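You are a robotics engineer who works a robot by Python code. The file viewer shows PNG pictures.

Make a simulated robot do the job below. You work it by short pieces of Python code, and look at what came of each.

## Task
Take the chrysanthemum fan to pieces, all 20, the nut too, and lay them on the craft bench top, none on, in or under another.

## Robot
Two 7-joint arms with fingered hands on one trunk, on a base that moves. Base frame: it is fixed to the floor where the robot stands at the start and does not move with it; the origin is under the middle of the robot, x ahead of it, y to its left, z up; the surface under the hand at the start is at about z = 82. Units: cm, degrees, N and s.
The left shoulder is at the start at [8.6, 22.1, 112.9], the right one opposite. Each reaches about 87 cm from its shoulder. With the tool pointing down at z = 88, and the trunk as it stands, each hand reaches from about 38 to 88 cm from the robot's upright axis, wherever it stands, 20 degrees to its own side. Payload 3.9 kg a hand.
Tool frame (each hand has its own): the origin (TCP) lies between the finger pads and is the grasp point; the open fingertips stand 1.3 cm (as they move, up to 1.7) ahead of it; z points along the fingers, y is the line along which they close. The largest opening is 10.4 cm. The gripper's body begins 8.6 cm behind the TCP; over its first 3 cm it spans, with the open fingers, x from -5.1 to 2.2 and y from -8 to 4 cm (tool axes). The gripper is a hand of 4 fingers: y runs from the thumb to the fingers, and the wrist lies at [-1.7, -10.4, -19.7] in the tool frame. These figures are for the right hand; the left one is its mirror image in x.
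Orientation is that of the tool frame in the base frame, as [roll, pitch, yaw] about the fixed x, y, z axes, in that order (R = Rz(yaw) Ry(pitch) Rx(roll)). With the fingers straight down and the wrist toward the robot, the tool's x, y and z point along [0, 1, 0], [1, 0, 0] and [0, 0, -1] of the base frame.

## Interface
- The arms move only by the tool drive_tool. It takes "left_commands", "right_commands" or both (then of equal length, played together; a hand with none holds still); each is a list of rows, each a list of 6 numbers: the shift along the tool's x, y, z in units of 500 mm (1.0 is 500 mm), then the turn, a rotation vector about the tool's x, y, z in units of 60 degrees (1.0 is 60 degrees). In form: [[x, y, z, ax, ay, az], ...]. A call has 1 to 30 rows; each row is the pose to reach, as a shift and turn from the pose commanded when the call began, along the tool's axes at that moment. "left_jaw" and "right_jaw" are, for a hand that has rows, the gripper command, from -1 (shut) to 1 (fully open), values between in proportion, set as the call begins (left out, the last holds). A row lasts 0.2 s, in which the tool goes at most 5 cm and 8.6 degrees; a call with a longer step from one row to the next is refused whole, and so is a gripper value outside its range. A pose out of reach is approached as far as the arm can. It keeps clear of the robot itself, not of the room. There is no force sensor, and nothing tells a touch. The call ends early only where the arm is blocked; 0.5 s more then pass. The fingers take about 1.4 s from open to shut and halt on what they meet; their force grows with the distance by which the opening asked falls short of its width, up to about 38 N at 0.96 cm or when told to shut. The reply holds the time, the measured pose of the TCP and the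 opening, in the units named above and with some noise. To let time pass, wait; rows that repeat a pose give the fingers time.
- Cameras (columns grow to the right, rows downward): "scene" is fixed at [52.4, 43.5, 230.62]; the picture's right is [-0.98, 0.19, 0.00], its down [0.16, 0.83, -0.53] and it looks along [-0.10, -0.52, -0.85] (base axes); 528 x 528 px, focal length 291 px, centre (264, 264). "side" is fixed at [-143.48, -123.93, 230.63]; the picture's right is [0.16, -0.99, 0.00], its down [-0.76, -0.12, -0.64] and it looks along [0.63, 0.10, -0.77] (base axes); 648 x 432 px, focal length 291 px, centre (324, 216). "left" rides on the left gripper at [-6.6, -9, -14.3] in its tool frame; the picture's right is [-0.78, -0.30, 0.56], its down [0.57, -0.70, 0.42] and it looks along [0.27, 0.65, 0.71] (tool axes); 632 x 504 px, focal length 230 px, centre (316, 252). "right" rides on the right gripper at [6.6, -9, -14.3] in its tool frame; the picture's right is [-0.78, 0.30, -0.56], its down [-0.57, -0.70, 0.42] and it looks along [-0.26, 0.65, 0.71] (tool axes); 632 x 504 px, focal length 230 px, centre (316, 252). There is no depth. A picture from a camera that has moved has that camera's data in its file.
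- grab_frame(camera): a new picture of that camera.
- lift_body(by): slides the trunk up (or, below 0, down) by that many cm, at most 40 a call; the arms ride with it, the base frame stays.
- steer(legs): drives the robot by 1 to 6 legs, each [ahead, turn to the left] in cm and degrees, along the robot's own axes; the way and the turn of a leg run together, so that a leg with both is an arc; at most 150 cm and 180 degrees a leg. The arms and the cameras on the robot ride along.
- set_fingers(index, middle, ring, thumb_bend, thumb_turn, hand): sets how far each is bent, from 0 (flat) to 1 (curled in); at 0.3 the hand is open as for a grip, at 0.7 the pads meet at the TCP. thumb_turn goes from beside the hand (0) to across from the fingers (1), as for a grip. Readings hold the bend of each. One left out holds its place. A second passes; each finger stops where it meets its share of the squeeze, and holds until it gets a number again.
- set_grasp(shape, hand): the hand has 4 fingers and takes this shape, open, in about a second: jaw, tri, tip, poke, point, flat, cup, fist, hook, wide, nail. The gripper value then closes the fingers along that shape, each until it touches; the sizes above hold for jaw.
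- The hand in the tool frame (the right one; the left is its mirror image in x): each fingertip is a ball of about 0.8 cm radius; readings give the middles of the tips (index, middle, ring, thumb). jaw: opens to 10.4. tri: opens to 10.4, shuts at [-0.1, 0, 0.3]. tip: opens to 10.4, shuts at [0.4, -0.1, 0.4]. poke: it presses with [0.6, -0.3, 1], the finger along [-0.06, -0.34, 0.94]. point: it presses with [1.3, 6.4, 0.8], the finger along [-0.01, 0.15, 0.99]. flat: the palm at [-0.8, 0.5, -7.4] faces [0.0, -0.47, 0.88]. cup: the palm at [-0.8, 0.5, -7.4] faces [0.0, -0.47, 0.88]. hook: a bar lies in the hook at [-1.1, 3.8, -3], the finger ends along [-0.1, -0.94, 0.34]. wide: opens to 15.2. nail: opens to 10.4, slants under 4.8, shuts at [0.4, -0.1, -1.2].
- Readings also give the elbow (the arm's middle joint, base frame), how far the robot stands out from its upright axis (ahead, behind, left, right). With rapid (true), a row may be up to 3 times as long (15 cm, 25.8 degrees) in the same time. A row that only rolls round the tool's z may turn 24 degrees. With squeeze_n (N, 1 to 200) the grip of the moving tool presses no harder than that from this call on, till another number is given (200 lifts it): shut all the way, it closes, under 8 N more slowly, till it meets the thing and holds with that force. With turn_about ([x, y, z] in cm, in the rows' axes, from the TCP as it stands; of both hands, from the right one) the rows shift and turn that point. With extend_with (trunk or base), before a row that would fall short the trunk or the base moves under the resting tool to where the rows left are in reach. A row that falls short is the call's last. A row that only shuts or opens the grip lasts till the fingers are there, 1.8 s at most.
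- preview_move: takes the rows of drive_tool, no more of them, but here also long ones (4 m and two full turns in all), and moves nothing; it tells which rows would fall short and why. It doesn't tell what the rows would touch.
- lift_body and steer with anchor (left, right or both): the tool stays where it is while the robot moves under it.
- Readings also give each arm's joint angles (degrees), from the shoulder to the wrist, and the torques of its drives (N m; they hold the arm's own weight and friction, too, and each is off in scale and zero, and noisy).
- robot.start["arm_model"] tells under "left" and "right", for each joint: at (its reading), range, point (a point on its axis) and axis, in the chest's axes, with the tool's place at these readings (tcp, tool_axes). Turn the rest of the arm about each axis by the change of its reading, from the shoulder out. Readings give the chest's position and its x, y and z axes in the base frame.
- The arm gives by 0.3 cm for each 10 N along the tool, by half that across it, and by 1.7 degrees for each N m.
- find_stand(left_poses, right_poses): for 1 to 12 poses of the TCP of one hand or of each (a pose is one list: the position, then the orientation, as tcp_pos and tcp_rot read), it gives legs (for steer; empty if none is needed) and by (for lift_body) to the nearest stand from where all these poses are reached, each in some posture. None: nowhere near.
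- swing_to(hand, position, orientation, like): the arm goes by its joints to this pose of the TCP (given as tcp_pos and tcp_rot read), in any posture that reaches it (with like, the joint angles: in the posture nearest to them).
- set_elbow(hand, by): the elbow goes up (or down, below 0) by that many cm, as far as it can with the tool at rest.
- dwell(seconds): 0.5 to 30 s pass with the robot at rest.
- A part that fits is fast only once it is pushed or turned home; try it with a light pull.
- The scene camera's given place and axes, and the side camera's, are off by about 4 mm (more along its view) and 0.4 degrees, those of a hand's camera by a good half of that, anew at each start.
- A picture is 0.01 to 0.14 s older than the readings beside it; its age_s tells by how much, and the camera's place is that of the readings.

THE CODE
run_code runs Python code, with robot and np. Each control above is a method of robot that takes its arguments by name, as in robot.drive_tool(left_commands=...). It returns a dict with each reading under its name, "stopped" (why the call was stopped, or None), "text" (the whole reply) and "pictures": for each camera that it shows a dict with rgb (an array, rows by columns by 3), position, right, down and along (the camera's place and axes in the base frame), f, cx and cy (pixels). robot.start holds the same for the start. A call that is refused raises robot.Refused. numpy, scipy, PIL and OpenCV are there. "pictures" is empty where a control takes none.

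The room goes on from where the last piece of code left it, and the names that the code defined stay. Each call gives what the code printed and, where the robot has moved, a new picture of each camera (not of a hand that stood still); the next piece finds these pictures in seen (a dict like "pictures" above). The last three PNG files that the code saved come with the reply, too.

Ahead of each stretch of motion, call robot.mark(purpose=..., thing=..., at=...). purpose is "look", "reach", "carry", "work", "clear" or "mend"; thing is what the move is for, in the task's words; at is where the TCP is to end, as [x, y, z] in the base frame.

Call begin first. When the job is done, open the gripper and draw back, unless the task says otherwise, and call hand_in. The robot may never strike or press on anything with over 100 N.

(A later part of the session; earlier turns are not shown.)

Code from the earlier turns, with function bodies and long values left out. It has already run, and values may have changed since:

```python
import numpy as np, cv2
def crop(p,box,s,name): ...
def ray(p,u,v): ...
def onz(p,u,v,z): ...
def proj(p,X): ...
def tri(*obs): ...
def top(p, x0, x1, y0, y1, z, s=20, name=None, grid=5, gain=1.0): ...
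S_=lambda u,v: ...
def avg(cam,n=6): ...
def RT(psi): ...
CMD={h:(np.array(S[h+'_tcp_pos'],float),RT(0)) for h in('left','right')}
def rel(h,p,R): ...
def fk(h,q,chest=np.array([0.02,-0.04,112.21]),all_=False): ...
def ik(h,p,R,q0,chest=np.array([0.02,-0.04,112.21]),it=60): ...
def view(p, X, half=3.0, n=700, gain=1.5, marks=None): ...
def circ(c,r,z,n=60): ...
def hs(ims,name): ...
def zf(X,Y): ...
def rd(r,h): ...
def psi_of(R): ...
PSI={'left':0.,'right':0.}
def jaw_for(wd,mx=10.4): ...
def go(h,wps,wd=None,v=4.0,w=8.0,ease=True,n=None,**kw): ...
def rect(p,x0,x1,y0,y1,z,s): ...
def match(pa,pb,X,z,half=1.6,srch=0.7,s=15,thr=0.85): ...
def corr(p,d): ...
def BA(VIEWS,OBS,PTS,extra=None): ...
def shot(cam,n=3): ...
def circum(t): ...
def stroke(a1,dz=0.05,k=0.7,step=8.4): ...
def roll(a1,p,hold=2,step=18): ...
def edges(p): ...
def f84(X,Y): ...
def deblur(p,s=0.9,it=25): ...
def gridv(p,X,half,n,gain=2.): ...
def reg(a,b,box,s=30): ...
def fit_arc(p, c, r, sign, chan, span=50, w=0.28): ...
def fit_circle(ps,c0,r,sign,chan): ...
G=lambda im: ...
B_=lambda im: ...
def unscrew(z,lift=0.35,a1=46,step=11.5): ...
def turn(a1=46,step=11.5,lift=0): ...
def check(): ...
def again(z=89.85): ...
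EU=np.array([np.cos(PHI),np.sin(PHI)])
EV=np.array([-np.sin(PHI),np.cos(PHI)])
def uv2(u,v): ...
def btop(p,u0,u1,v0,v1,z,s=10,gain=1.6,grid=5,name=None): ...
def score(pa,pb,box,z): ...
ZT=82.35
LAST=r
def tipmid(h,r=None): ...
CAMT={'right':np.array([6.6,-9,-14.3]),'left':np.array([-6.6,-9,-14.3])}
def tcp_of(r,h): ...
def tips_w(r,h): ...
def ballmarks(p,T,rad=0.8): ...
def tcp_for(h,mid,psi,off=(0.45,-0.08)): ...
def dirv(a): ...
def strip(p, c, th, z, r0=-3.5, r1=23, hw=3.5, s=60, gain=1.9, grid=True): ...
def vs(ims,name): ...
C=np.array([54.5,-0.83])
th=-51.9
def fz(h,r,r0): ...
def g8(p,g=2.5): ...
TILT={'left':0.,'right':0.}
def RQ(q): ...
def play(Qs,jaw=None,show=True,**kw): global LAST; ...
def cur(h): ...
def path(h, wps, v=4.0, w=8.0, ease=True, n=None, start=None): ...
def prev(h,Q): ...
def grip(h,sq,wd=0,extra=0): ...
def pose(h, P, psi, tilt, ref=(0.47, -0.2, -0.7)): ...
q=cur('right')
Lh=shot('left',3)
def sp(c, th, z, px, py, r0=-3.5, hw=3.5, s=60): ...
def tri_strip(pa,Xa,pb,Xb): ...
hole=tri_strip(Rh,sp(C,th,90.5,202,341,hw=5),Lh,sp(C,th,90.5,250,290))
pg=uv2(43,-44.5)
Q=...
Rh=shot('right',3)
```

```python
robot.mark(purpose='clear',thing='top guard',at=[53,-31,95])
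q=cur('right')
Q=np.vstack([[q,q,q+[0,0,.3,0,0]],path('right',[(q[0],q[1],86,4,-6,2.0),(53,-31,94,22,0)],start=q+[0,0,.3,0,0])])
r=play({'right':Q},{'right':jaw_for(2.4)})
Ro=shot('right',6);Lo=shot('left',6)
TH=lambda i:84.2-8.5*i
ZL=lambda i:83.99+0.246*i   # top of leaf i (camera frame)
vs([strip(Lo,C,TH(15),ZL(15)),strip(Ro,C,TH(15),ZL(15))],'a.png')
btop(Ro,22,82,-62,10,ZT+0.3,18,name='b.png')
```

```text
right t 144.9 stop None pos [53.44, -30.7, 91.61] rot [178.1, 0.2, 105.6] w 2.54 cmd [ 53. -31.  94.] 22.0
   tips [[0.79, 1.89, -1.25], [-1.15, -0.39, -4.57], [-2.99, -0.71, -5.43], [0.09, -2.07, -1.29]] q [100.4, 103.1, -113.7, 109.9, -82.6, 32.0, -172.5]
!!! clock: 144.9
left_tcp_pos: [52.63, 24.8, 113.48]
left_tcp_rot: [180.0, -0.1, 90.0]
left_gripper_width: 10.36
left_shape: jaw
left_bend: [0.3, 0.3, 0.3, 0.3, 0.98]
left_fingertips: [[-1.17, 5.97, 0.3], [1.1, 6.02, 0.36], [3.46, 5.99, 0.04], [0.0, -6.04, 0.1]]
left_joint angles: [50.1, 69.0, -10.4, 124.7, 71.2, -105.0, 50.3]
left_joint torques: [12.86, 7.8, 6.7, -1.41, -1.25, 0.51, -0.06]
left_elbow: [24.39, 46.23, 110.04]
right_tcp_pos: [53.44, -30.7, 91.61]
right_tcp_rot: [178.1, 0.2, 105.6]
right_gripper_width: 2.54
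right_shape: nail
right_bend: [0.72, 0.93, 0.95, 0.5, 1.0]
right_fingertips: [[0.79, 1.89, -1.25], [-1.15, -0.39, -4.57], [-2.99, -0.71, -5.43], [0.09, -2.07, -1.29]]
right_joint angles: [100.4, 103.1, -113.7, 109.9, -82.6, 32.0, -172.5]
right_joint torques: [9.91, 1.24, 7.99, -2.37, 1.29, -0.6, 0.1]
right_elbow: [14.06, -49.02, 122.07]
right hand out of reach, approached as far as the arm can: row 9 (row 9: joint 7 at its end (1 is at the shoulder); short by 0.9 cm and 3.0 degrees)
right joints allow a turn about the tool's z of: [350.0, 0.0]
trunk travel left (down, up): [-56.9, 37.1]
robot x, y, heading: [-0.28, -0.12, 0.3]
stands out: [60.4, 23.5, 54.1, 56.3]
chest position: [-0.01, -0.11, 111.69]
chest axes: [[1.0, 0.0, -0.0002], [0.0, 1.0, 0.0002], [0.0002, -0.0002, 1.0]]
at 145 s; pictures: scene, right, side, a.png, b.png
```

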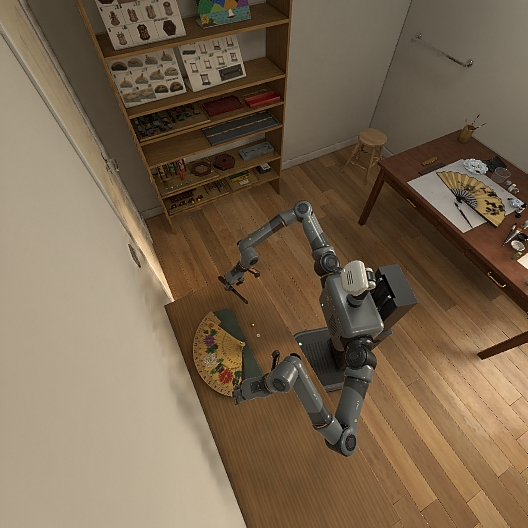

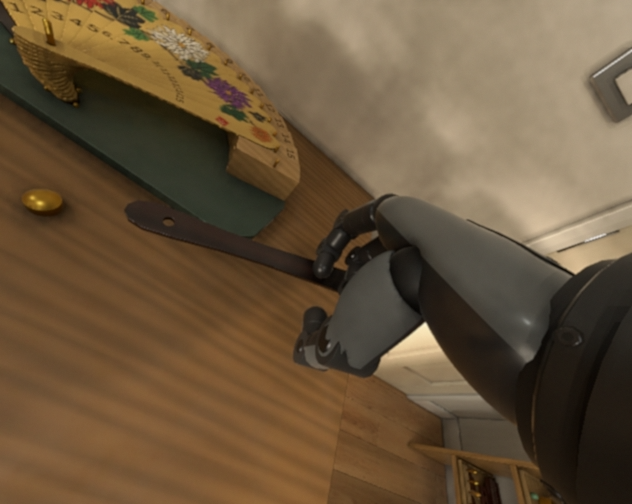

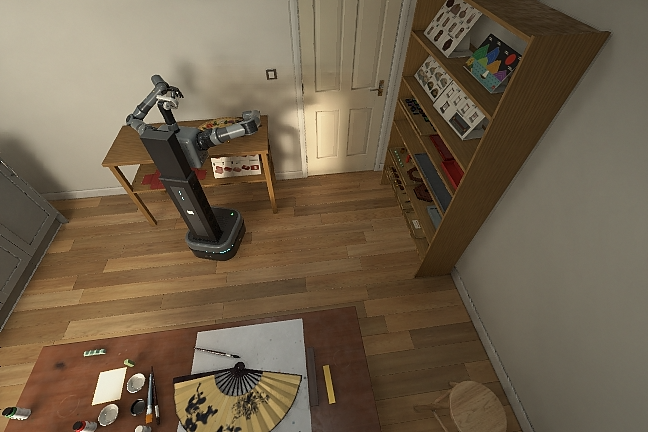

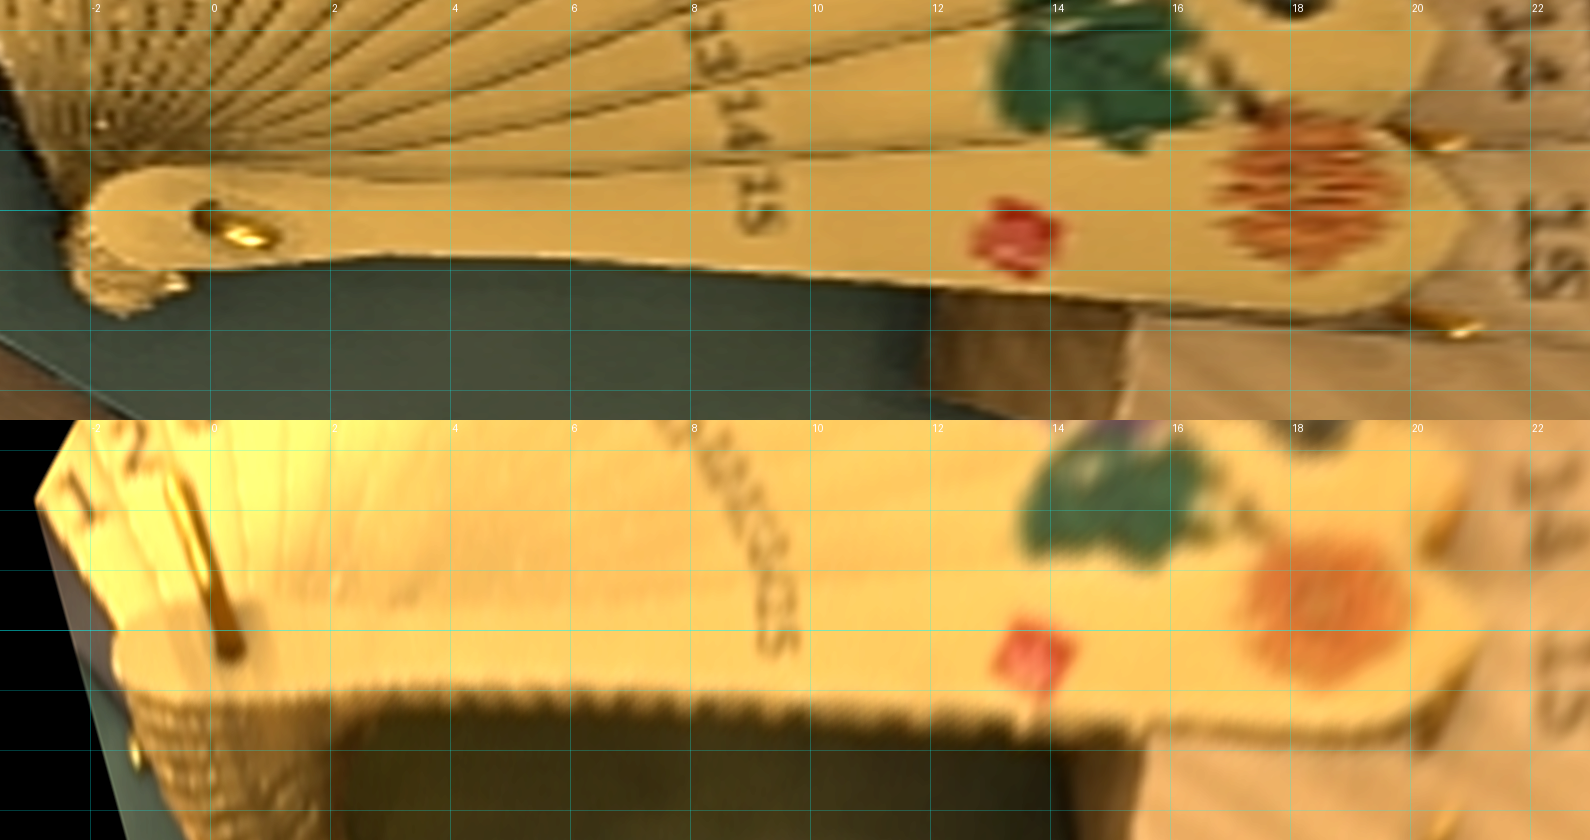

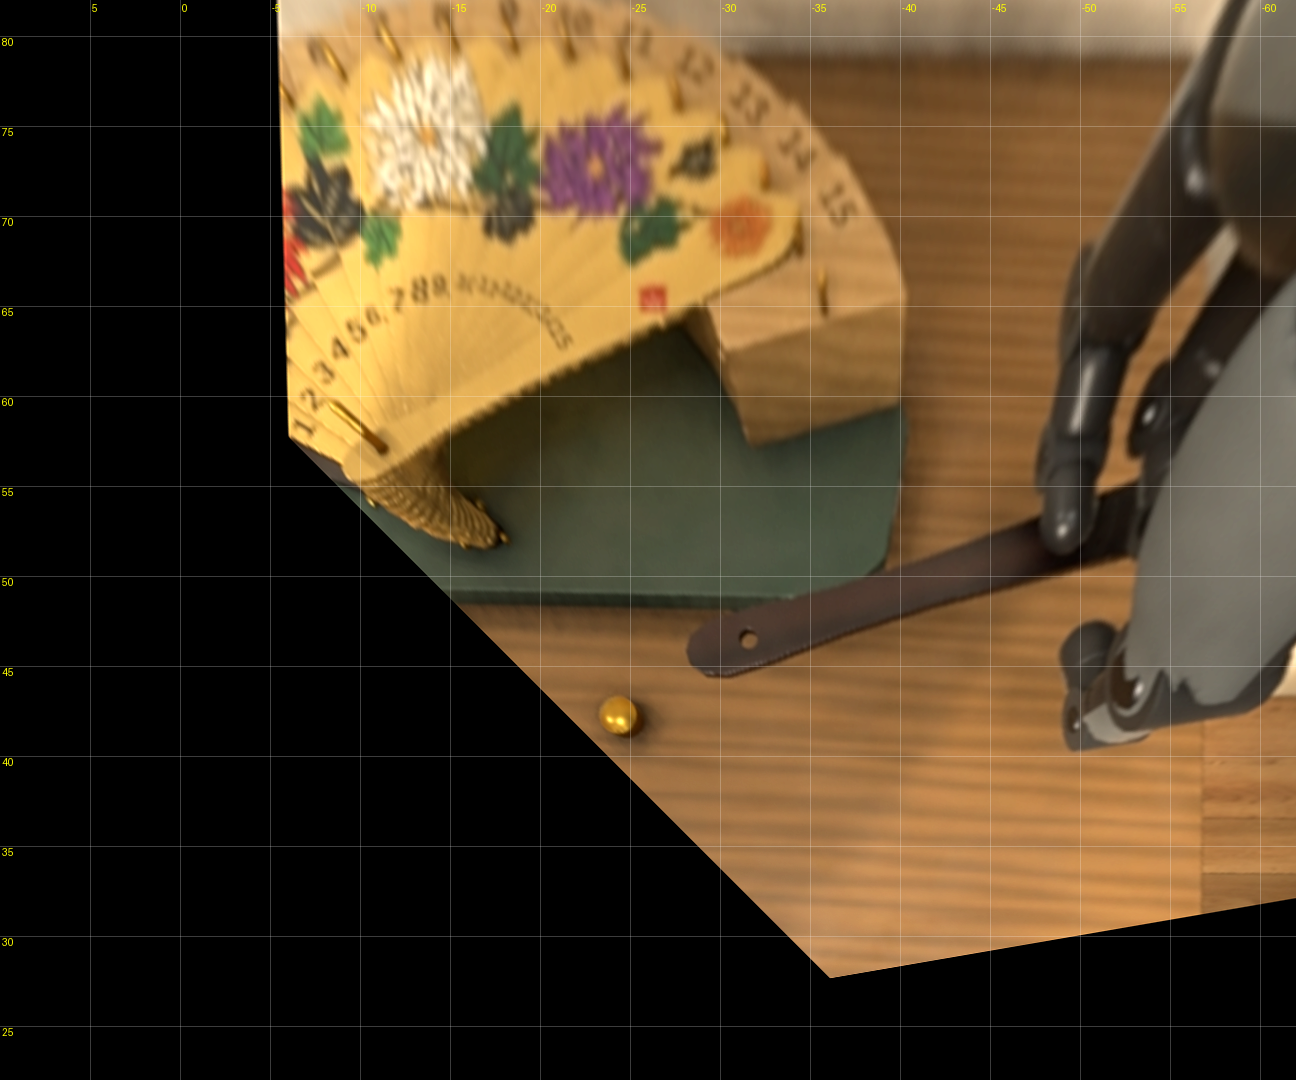

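```python
Ro=shot('right',16);T=tips_w(LAST,'right');print(T.round(2))
hs([view(deblur(Ro,0.8,12),T[0],3.5,900,gain=2.4,marks=ballmarks(Ro,T[[0]])),view(Ro,T[0],10,900,gain=1.8)],'a.png')
Sc=avg('scene',8)
hs([view(Sc,T[0],16,800,gain=1.6)],'b.png')
print(proj(Lo,T[0]))
```

```text
[[ 55.01 -29.44  92.92]
 [ 53.22 -31.94  96.17]
 [ 53.38 -33.8   97.02]
 [ 51.38 -31.18  92.83]]
[933.21958252  10.29684888]
at 145 s; pictures: a.png, b.png
```

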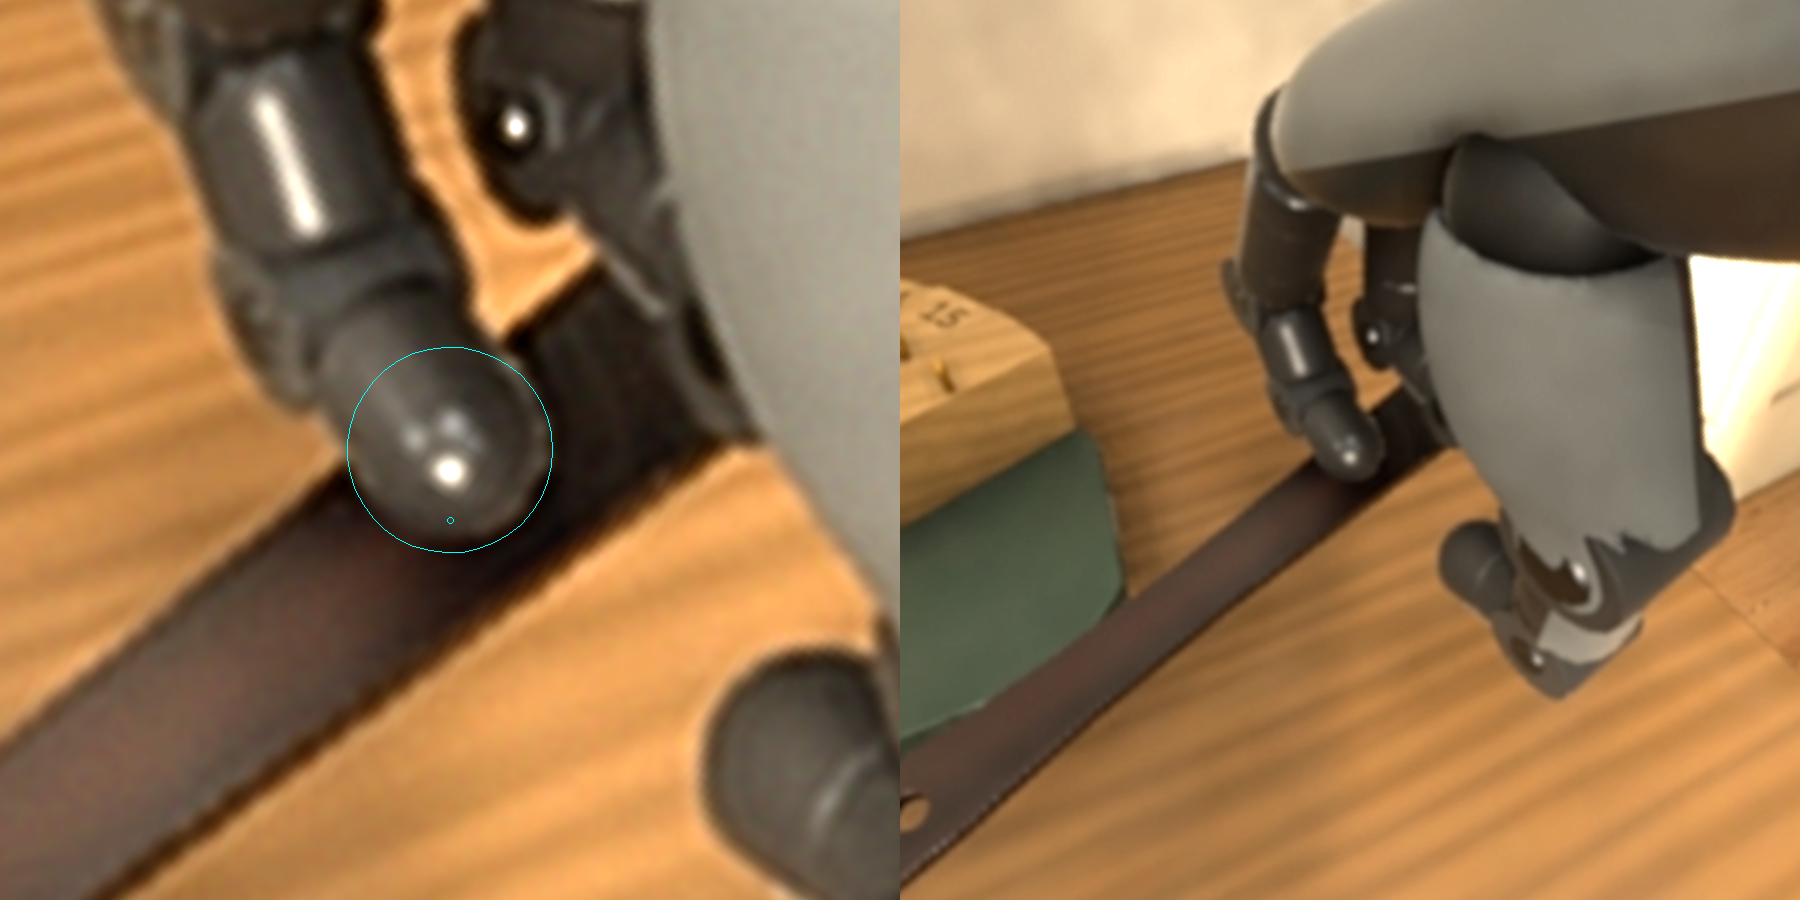

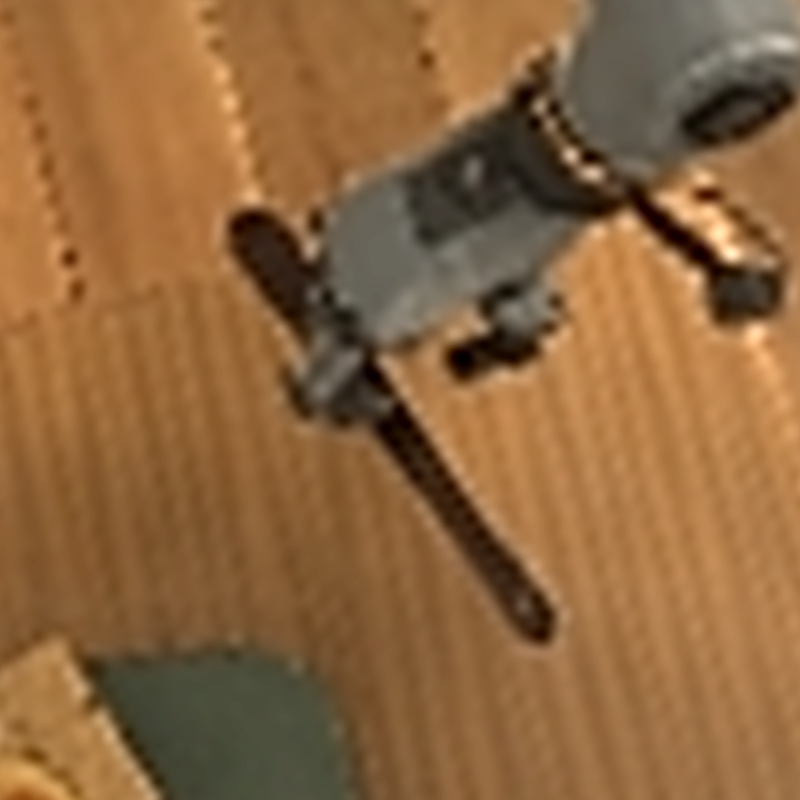

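```python
def sync(h,r=None):
    r=r or LAST;p,R=tcp_of(r,h)
    pv=robot.preview_move(**{h+'_commands':[[0,0,0,0,0,0]]})
    k=[k for k in pv if 'fingertips' in k][0];d=np.array(pv[k])-tips_w(r,h)
    print('cmd - reading',d.mean(0).round(2))
    a=psi_of(R);a+=360*round((PSI[h]-a)/360);PSI[h]=a
    TILT[h]=float(np.degrees((RT(a).inv()*R).as_rotvec()[0]));CMD[h]=(p+d.mean(0),R)
    print(cur(h).round(2))
sync('right')
robot.mark(purpose='mend',thing='top guard',at=[float(pg[0]),float(pg[1]),81.8])
pg2=uv2(40.5,-43.5)
Q=path('right',[(pg2[0],pg2[1],85,1,0,2.6),(pg2[0],pg2[1],81.75,0,0,1.0)],v=3,w=5)
print(prev('right',Q))
r=play({'right':Q});print(r['right_joint torques'])
Ra=shot('right',3)
r=play({'right':np.array([cur('right')])},{'right':jaw_for(4.6)});print(r['right_joint torques'])
Rb=shot('right',3);T=tips_w(LAST,'right')
hs([view(Ra,np.r_[pg2,82.6],6,800,gain=2.2),view(Rb,np.r_[pg2,82.6],6,800,gain=2.2)],'a.png')
```

```text
cmd - reading [-0.07  0.14 -0.04]
[ 53.37 -30.56  91.57  15.61  -1.9 ]
every row is in reach
right fingertips at the last pose, as now bent (base frame): [[53.4, -28.9, 83.0], [51.1, -30.9, 86.4], [50.8, -32.8, 87.2], [49.4, -29.7, 83.1]]
right t 146.9 stop None pos [51.44, -29.81, 81.72] rot [-179.9, 0.2, 90.1] w 2.46 cmd [ 51.45 -29.76  81.75] -0.0
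   tips [[0.93, 1.92, -1.26], [-1.15, -0.39, -4.57], [-2.99, -0.71, -5.43], [0.09, -2.07, -1.29]] q [93.0, 93.7, -114.2, 114.0, -118.9, 33.1, -122.1]
[9.59, 4.21, 7.64, -1.43, 0.62, -0.24, 0.12]
right t 148.1 stop None pos [51.48, -29.82, 81.84] rot [-180.0, 0.1, 90.1] w 4.64 cmd [ 51.45 -29.76  81.75] -0.0
   tips [[1.04, 3.35, -1.16], [-1.15, -0.39, -4.57], [-2.99, -0.71, -5.43], [0.01, -3.09, -1.3]] q [93.0, 93.9, -114.1, 114.2, -119.0, 33.1, -122.0]
[9.51, 3.54, 6.38, -1.45, 0.8, -0.01, 0.05]
at 148 s; pictures: scene, right, side, a.png
```

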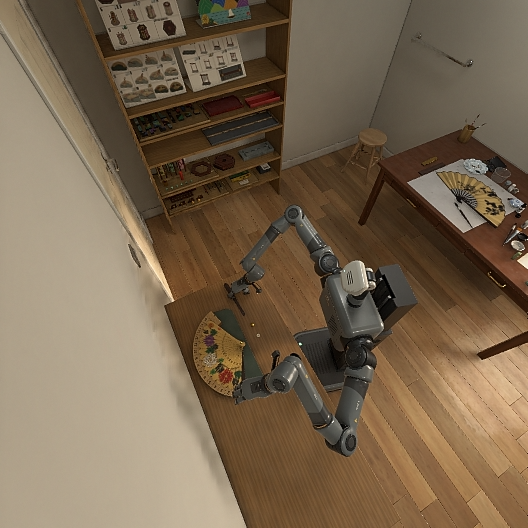

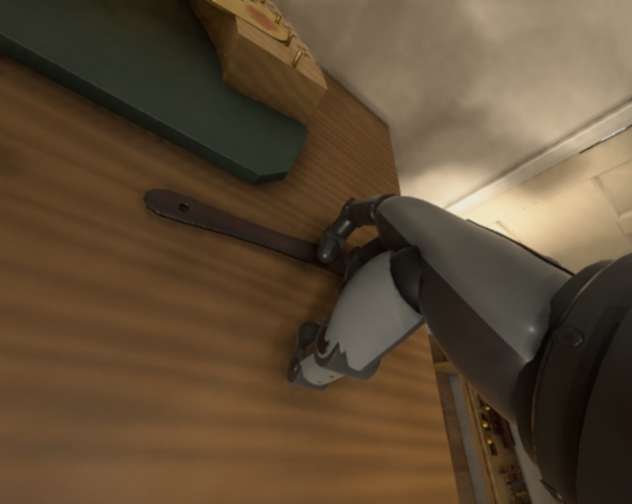

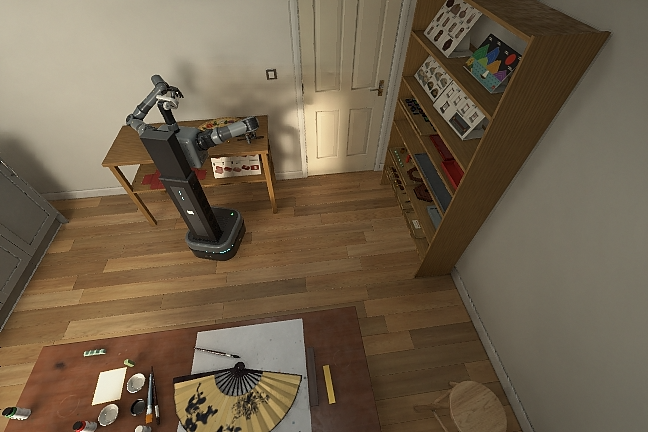

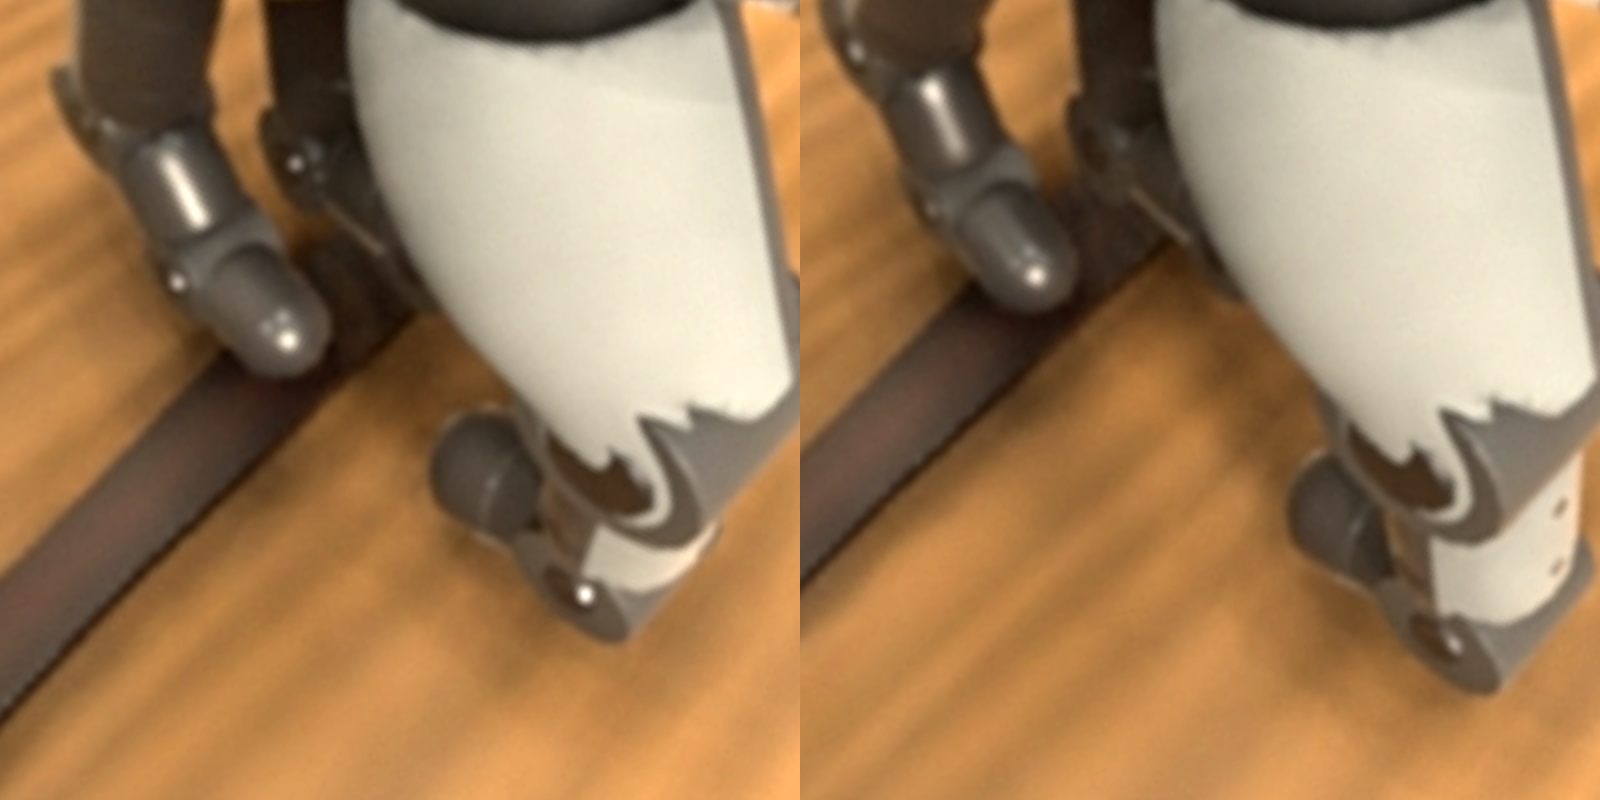

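```python
q=cur('right');back=np.r_[RT(0).apply([0,-1,0]),0,0]
r=play({'right':np.array([q+[0,0,.45,0,0]+0.5*back,q+[0,0,.8,0,0]+1.0*back])},{'right':jaw_for(6.6)});print(r['right_joint torques'])
Rb=shot('right',3);T=tips_w(LAST,'right');print(T.round(2))
hs([view(Rb,T[0],4,800,gain=2.4),view(Rb,np.r_[pg2,82.6],12,800,gain=2.2)],'a.png')
```

```text
right t 149.0 stop None pos [50.65, -29.65, 83.35] rot [178.7, -0.4, 90.0] w 6.75 cmd [ 50.45 -29.76  82.55] -0.0
   tips [[1.09, 3.99, 0.29], [-1.15, -0.39, -4.57], [-2.99, -0.71, -5.43], [-0.03, -4.11, -0.04]] q [94.1, 97.2, -113.6, 117.3, -119.4, 34.0, -122.2]
[4.17, 0.07, 3.23, -0.44, 0.74, 0.27, -0.13]
[[ 54.65 -28.56  83.16]
 [ 50.16 -30.83  87.9 ]
 [ 49.82 -32.68  88.74]
 [ 46.54 -29.68  83.3 ]]
at 149 s; pictures: scene, right, side, a.png
```

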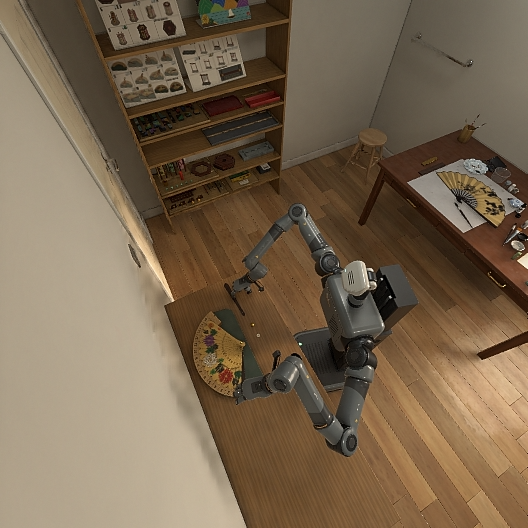

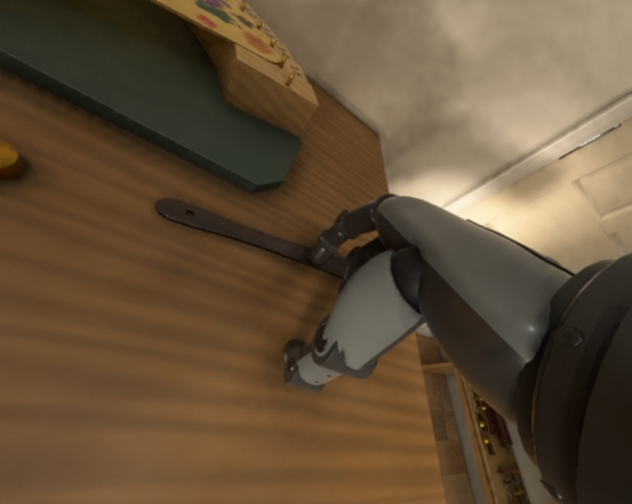

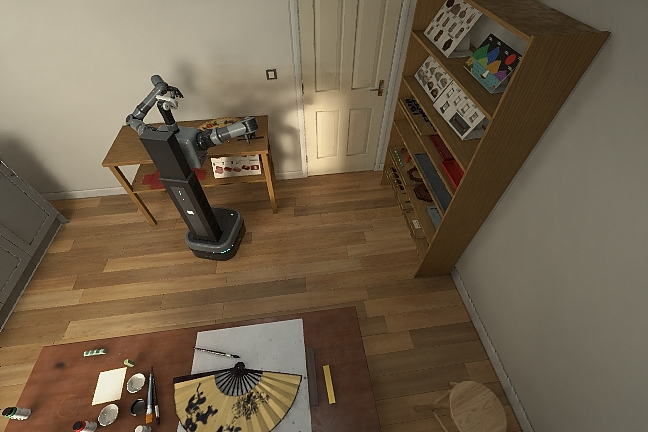

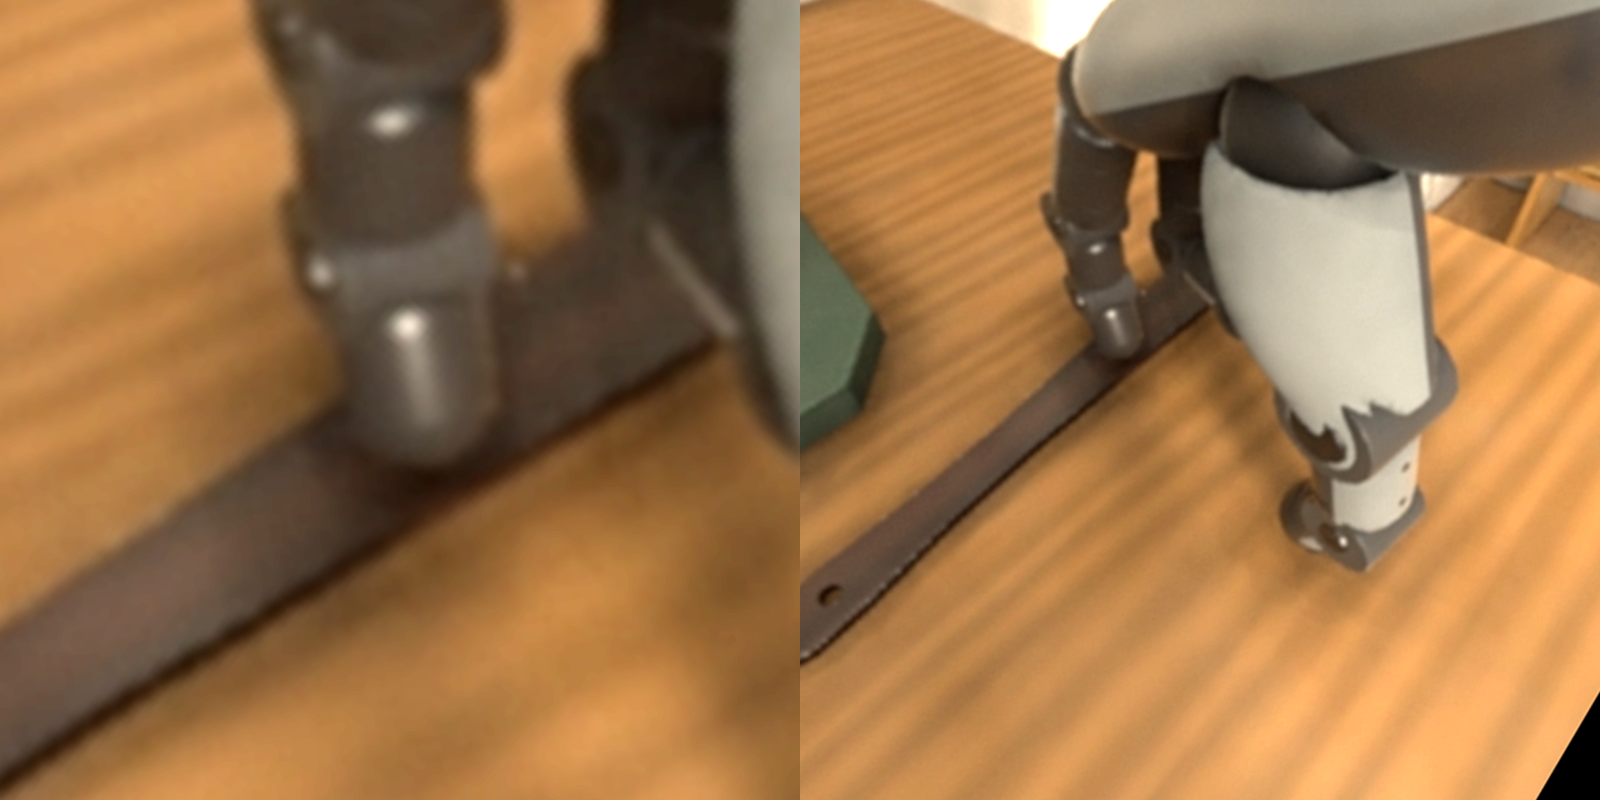

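```python
q=cur('right')
r=play({'right':np.array([q+[0,0,d,0,0] for d in(0.8,1.6,2.6)])})
Rb=shot('right',3);T=tips_w(LAST,'right');print(T.round(2))
hs([view(Rb,T[0],4,800,gain=2.4),view(Rb,np.r_[pg2,82.6],12,800,gain=2.2)],'a.png')
```

```text
right t 150.2 stop None pos [50.67, -29.85, 85.09] rot [-179.9, -0.1, 90.1] w 6.6 cmd [ 50.45 -29.76  85.15] -0.0
   tips [[1.13, 3.92, -0.02], [-1.15, -0.39, -4.57], [-2.99, -0.71, -5.43], [-0.03, -4.11, -0.04]] q [95.8, 99.2, -112.8, 117.4, -113.3, 36.3, -128.3]
[[ 54.59 -28.71  85.11]
 [ 50.29 -31.01  89.66]
 [ 49.97 -32.85  90.52]
 [ 46.56 -29.89  85.14]]
at 150 s; pictures: scene, right, side, a.png
```

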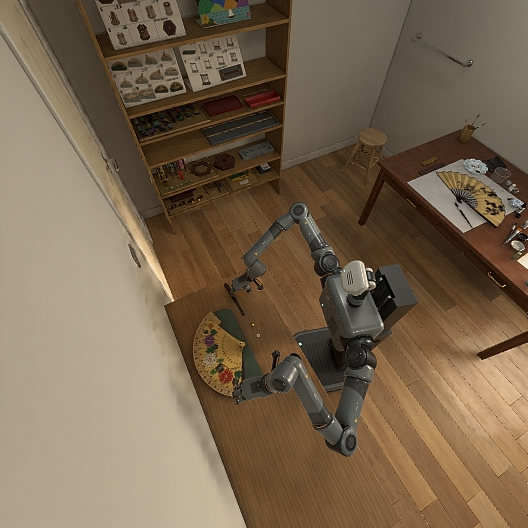

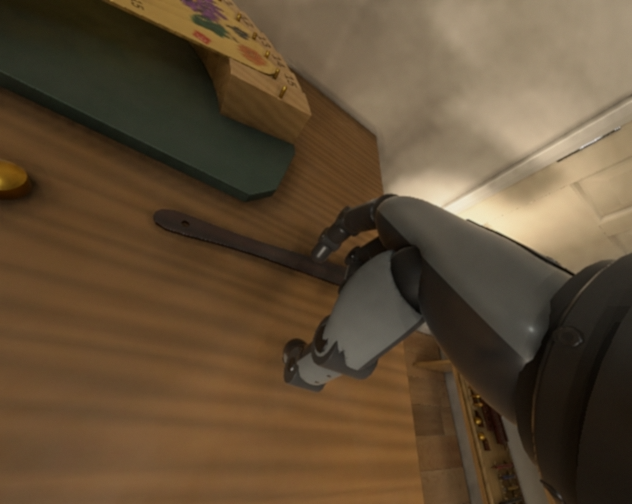

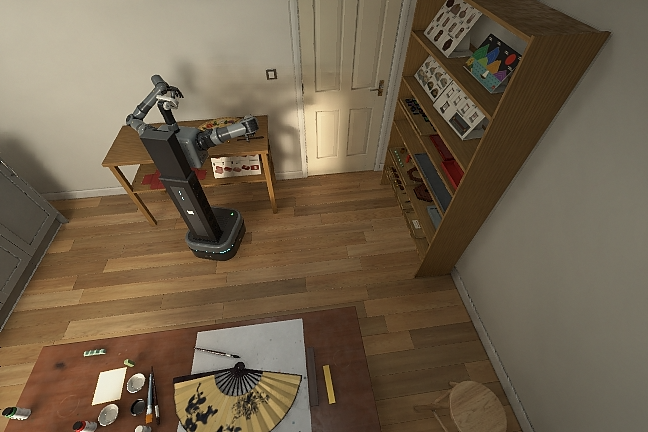

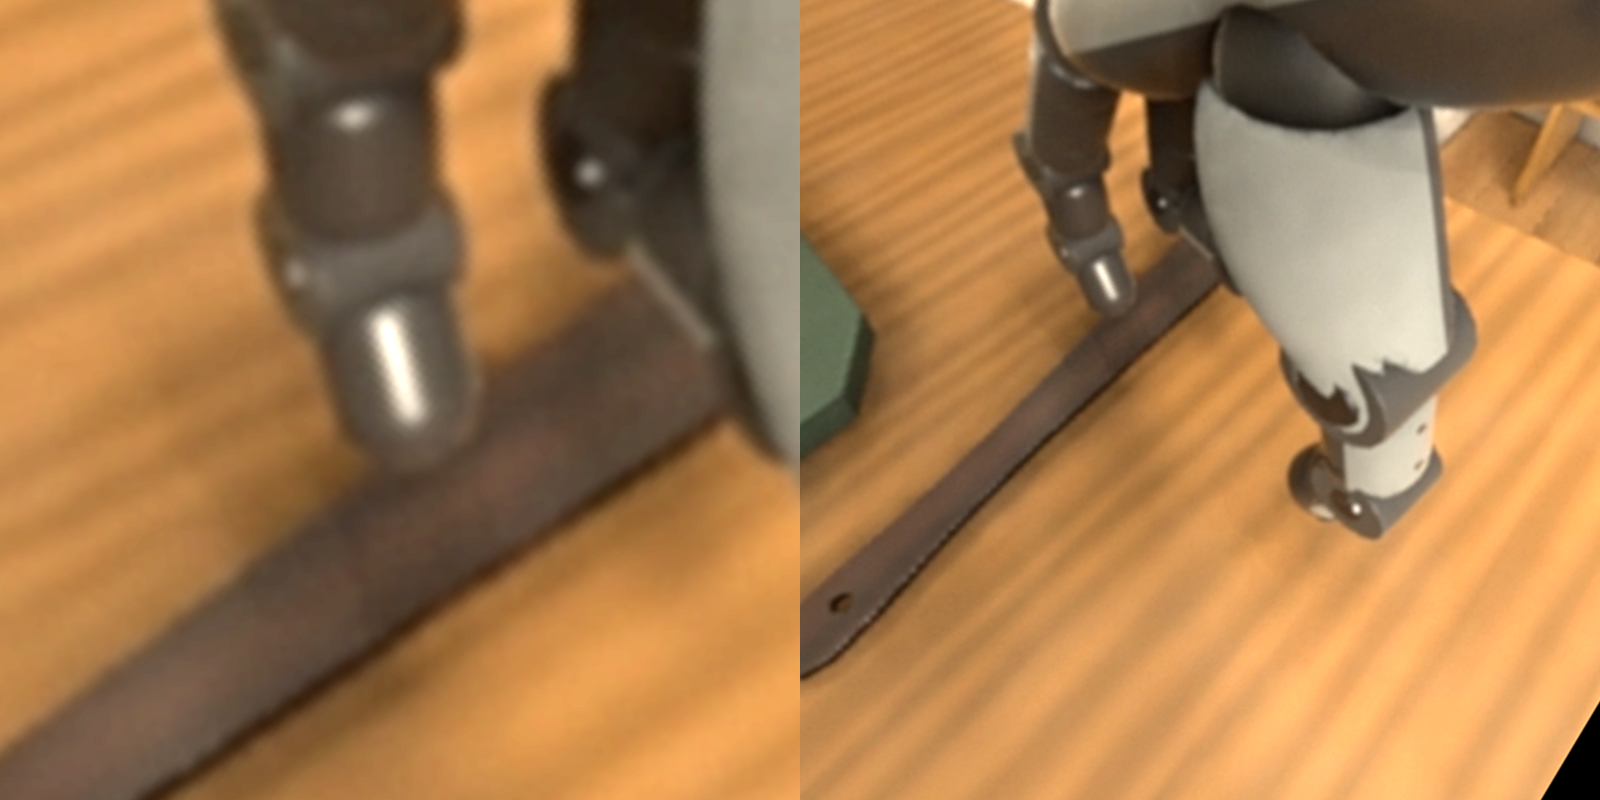

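```python
RC={'right':np.array([[-0.78,0.30,-0.56],[-0.57,-0.70,0.42],[-0.26,0.65,0.71]]),'left':np.array([[-0.78,-0.30,0.56],[0.57,-0.70,0.42],[0.27,0.65,0.71]])}
def simcam(h,q):
    R=RQ(q);A=R.apply(RC[h]);return dict(position=np.array(q[:3])+R.apply(CAMT[h]),right=A[0],down=A[1],along=A[2],f=229.8,cx=316,cy=252)
key=np.array([np.r_[C,89.4],np.r_[C,83.6]]+[np.r_[C+11.5*dirv(TH(i)),ZL(i)] for i in(15,8,1)]+[np.r_[C+21*dirv(TH(i)),ZL(i)] for i in(8,0)])
for q in[(50,-26,100,10,0),(46,-24,100,15,0),(46,-24,100,25,0),(46,-22,98,25,0),(44,-24,102,15,-10),(46,-24,100,25,-10),(46,-24,98,35,-15)]:
    print(q,proj(simcam('right',q),key).round(0).tolist(),prev('right',path('right',[q]))[:150].split('\n')[0])
def pick_pose(i,r=11.5,t=0.,dz=-0.62,tilt=8,Cc=None,th=None):
    th=TH(i) if th is None else th;Cc=C if Cc is None else Cc
    return pose('left',np.r_[Cc+r*dirv(th)+t*dirv(th+90),ZL(i-1)+dz],th-80,tilt,(0.47,-0.35,-0.7))
def slot_pose(u,v,head=17,z=ZT+0.1,tilt=8): return pose('left',np.r_[uv2(u,v),z],head-80,tilt,(0.47,-0.35,-0.7))
q15=pick_pose(15);print(q15.round(2))
def prevlong(h,qs):
    return robot.preview_move(**{h+'_commands':[[float(x) for x in rel(h,q[:3],RQ(q))] for q in qs]})['text'].split('\n')[0]
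up=np.array([0,0,5,0,0])
print(prevlong('left',[(58,8,100,-60,4),q15+up,q15]))
for nm,(u,v,hd) in {'A45':(67.5,45,17),'A40':(67.5,39.5,17),'A34':(67.5,34,17),'A12':(67.5,12,17),'B60':(42,60,17),'B54':(42,54.5,17),'B49':(42,49,17),'B16':(42,16,17),'B10':(42,10.5,17),'F43':(43,1,107),'F37':(37.5,1,107),'F32':(32,1,107)}.items():
    s=slot_pose(u,v,hd);print(nm,s.round(1),prevlong('left',[(58,8,100,-60,4),q15+up,s+up,s])[:140])
```

```text
(50, -26, 100, 10, 0) [[110.0, 141.0], [113.0, 176.0], [219.0, 177.0], [171.0, 123.0], [62.0, 100.0], [204.0, 101.0], [-18.0, 38.0]] every row is in reach
(46, -24, 100, 15, 0) [[178.0, 146.0], [173.0, 176.0], [259.0, 181.0], [221.0, 133.0], [136.0, 110.0], [247.0, 115.0], [80.0, 58.0]] every row is in reach
(46, -24, 100, 25, 0) [[213.0, 150.0], [204.0, 177.0], [282.0, 190.0], [253.0, 145.0], [183.0, 118.0], [280.0, 132.0], [146.0, 73.0]] every row is in reach
(46, -22, 98, 25, 0) [[225.0, 151.0], [214.0, 179.0], [294.0, 193.0], [264.0, 145.0], [192.0, 118.0], [290.0, 132.0], [153.0, 71.0]] every row is in reach
(44, -24, 102, 15, -10) [[174.0, 174.0], [165.0, 202.0], [247.0, 206.0], [210.0, 165.0], [132.0, 144.0], [233.0, 150.0], [80.0, 100.0]] every row is in reach
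(46, -24, 100, 25, -10) [[199.0, 171.0], [188.0, 198.0], [267.0, 211.0], [237.0, 170.0], [167.0, 144.0], [262.0, 160.0], [130.0, 103.0]] right hand would fall short: row 6 (row 6: joint 7 at its end (1 is at the shoulder); short by 0.8 cm and 2.0 degrees; another posture of the arm reac
(46, -24, 98, 35, -15) [[227.0, 180.0], [212.0, 206.0], [285.0, 224.0], [261.0, 187.0], [201.0, 159.0], [284.0, 183.0], [176.0, 125.0]] right hand would fall short: row 4, 5, 6 (row 4: joint 7 at its end (1 is at the shoulder); short by 0.7 cm and 2.0 degrees; another posture of the ar
[  63.13   -9.18   86.07 -123.3     8.  ]
left hand would fall short: row 3 (row 3: the arm is stretched; short by 2.9 cm and 0.0 degrees; no clear posture reaches the last pose from here; it does with the base 10.0 cm ahead and 0.0 to the left; it does with the tool turned by [6.0, -29.0, -3.0] degrees about the base axes; with extend_with the robot looks for a place from which the rows are in reach)
A45 [ 51  62  81 -63   8] every row is in reach
A40 [ 53  57  81 -63   8] every row is in reach
A34 [ 55  52  81 -63   8] every row is in reach
A12 [ 61  31  81 -63   8] every row is in reach
B60 [ 23  69  81 -63   8] every row is in reach
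B54 [ 24  64  81 -63   8] every row is in reach
B49 [ 26  59  81 -63   8] every row is in reach
B16 [ 36  27  81 -63   8] every row is in reach
B10 [ 37  22  81 -63   8] left hand would fall short: row 3 (row 3: joint 4 at its end (1 is at the shoulder); short by 2.9 cm and 4.0 degrees; another posture of the
F43 [40 14 81 27  8] left hand would fall short: row 3 (row 3: joint 4, 6 at its end (1 is at the shoulder); short by 1.6 cm and 7.0 degrees; another posture of 
F37 [35 12 81 27  8] left hand would fall short: row 3 (row 3: joint 4, 6 at its end (1 is at the shoulder); short by 5.4 cm and 23.0 degrees; another posture of
F32 [30 10 81 27  8] left hand would fall short: row 3, 4 (row 3: joint 4, 6 at its end (1 is at the shoulder); short by 8.5 cm and 33.0 degrees; the last pose i
at 150 s; pictures: scene, side
```

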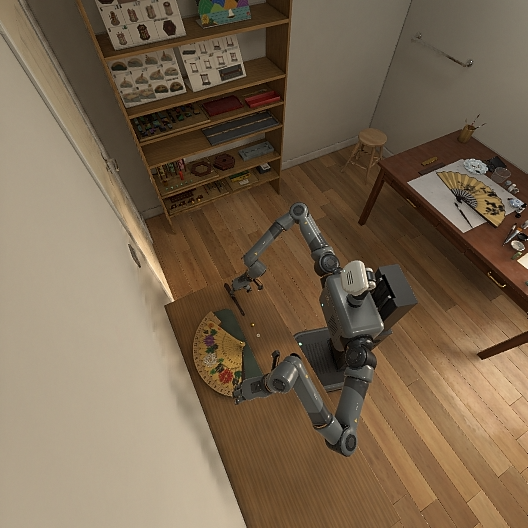

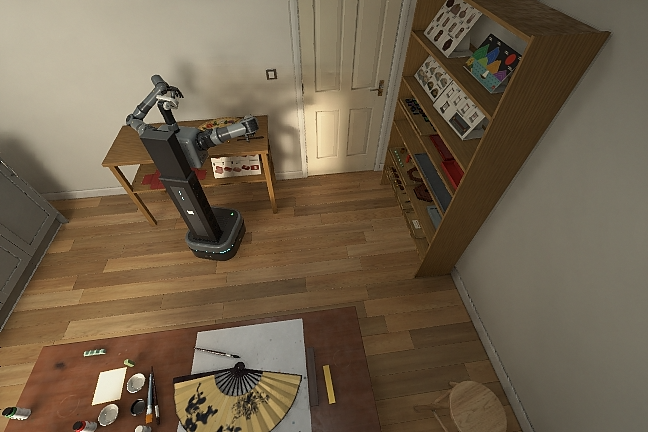

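```python
Sd=avg('side',6);Sc=avg('scene',6)
crop(g8(Sd,1.3),(120,95,290,275),6,'a.png');crop(g8(Sc,1.3),(250,250,430,430),6,'b.png')
def on_u(p,px,py,u):
    o,d=ray(p,px,py);n=np.r_[EU,0];X=o+d*(u-o@n)/(d@n);return np.array([X[:2]@EU,X[:2]@EV,X[2]]).round(1)
print('shelf',on_u(Sd,235,185,27),on_u(Sd,235,185,30),'leg foot',onz(Sd,275,212,0)[:2]@EU)
print('base light',tri((Sc,300.5,344),(Sd,232,214)))
def as_pose(q): return [float(x) for x in q[:3]]+[float(x) for x in RQ(q).as_euler('xyz',degrees=True)]
ps=[pick_pose(15),pick_pose(13),pick_pose(1),slot_pose(67.5,45),slot_pose(67.5,12),slot_pose(42,60),slot_pose(42,27)]
print(robot.find_stand(left_poses=[as_pose(q) for q in ps])['text'])
```

```text
shelf [ 27.  -22.2  44.2] [ 30.  -21.3  41.4] leg foot 28.08726250842326
base light (array([ 14.81, -12.12,  23.64]), [0.39, 0.39])
legs: [[0.0, 18.4], [23.72, 0.0], [0.0, -18.4]]
by: 10.0
at 150 s; pictures: scene, side, a.png, b.png
```

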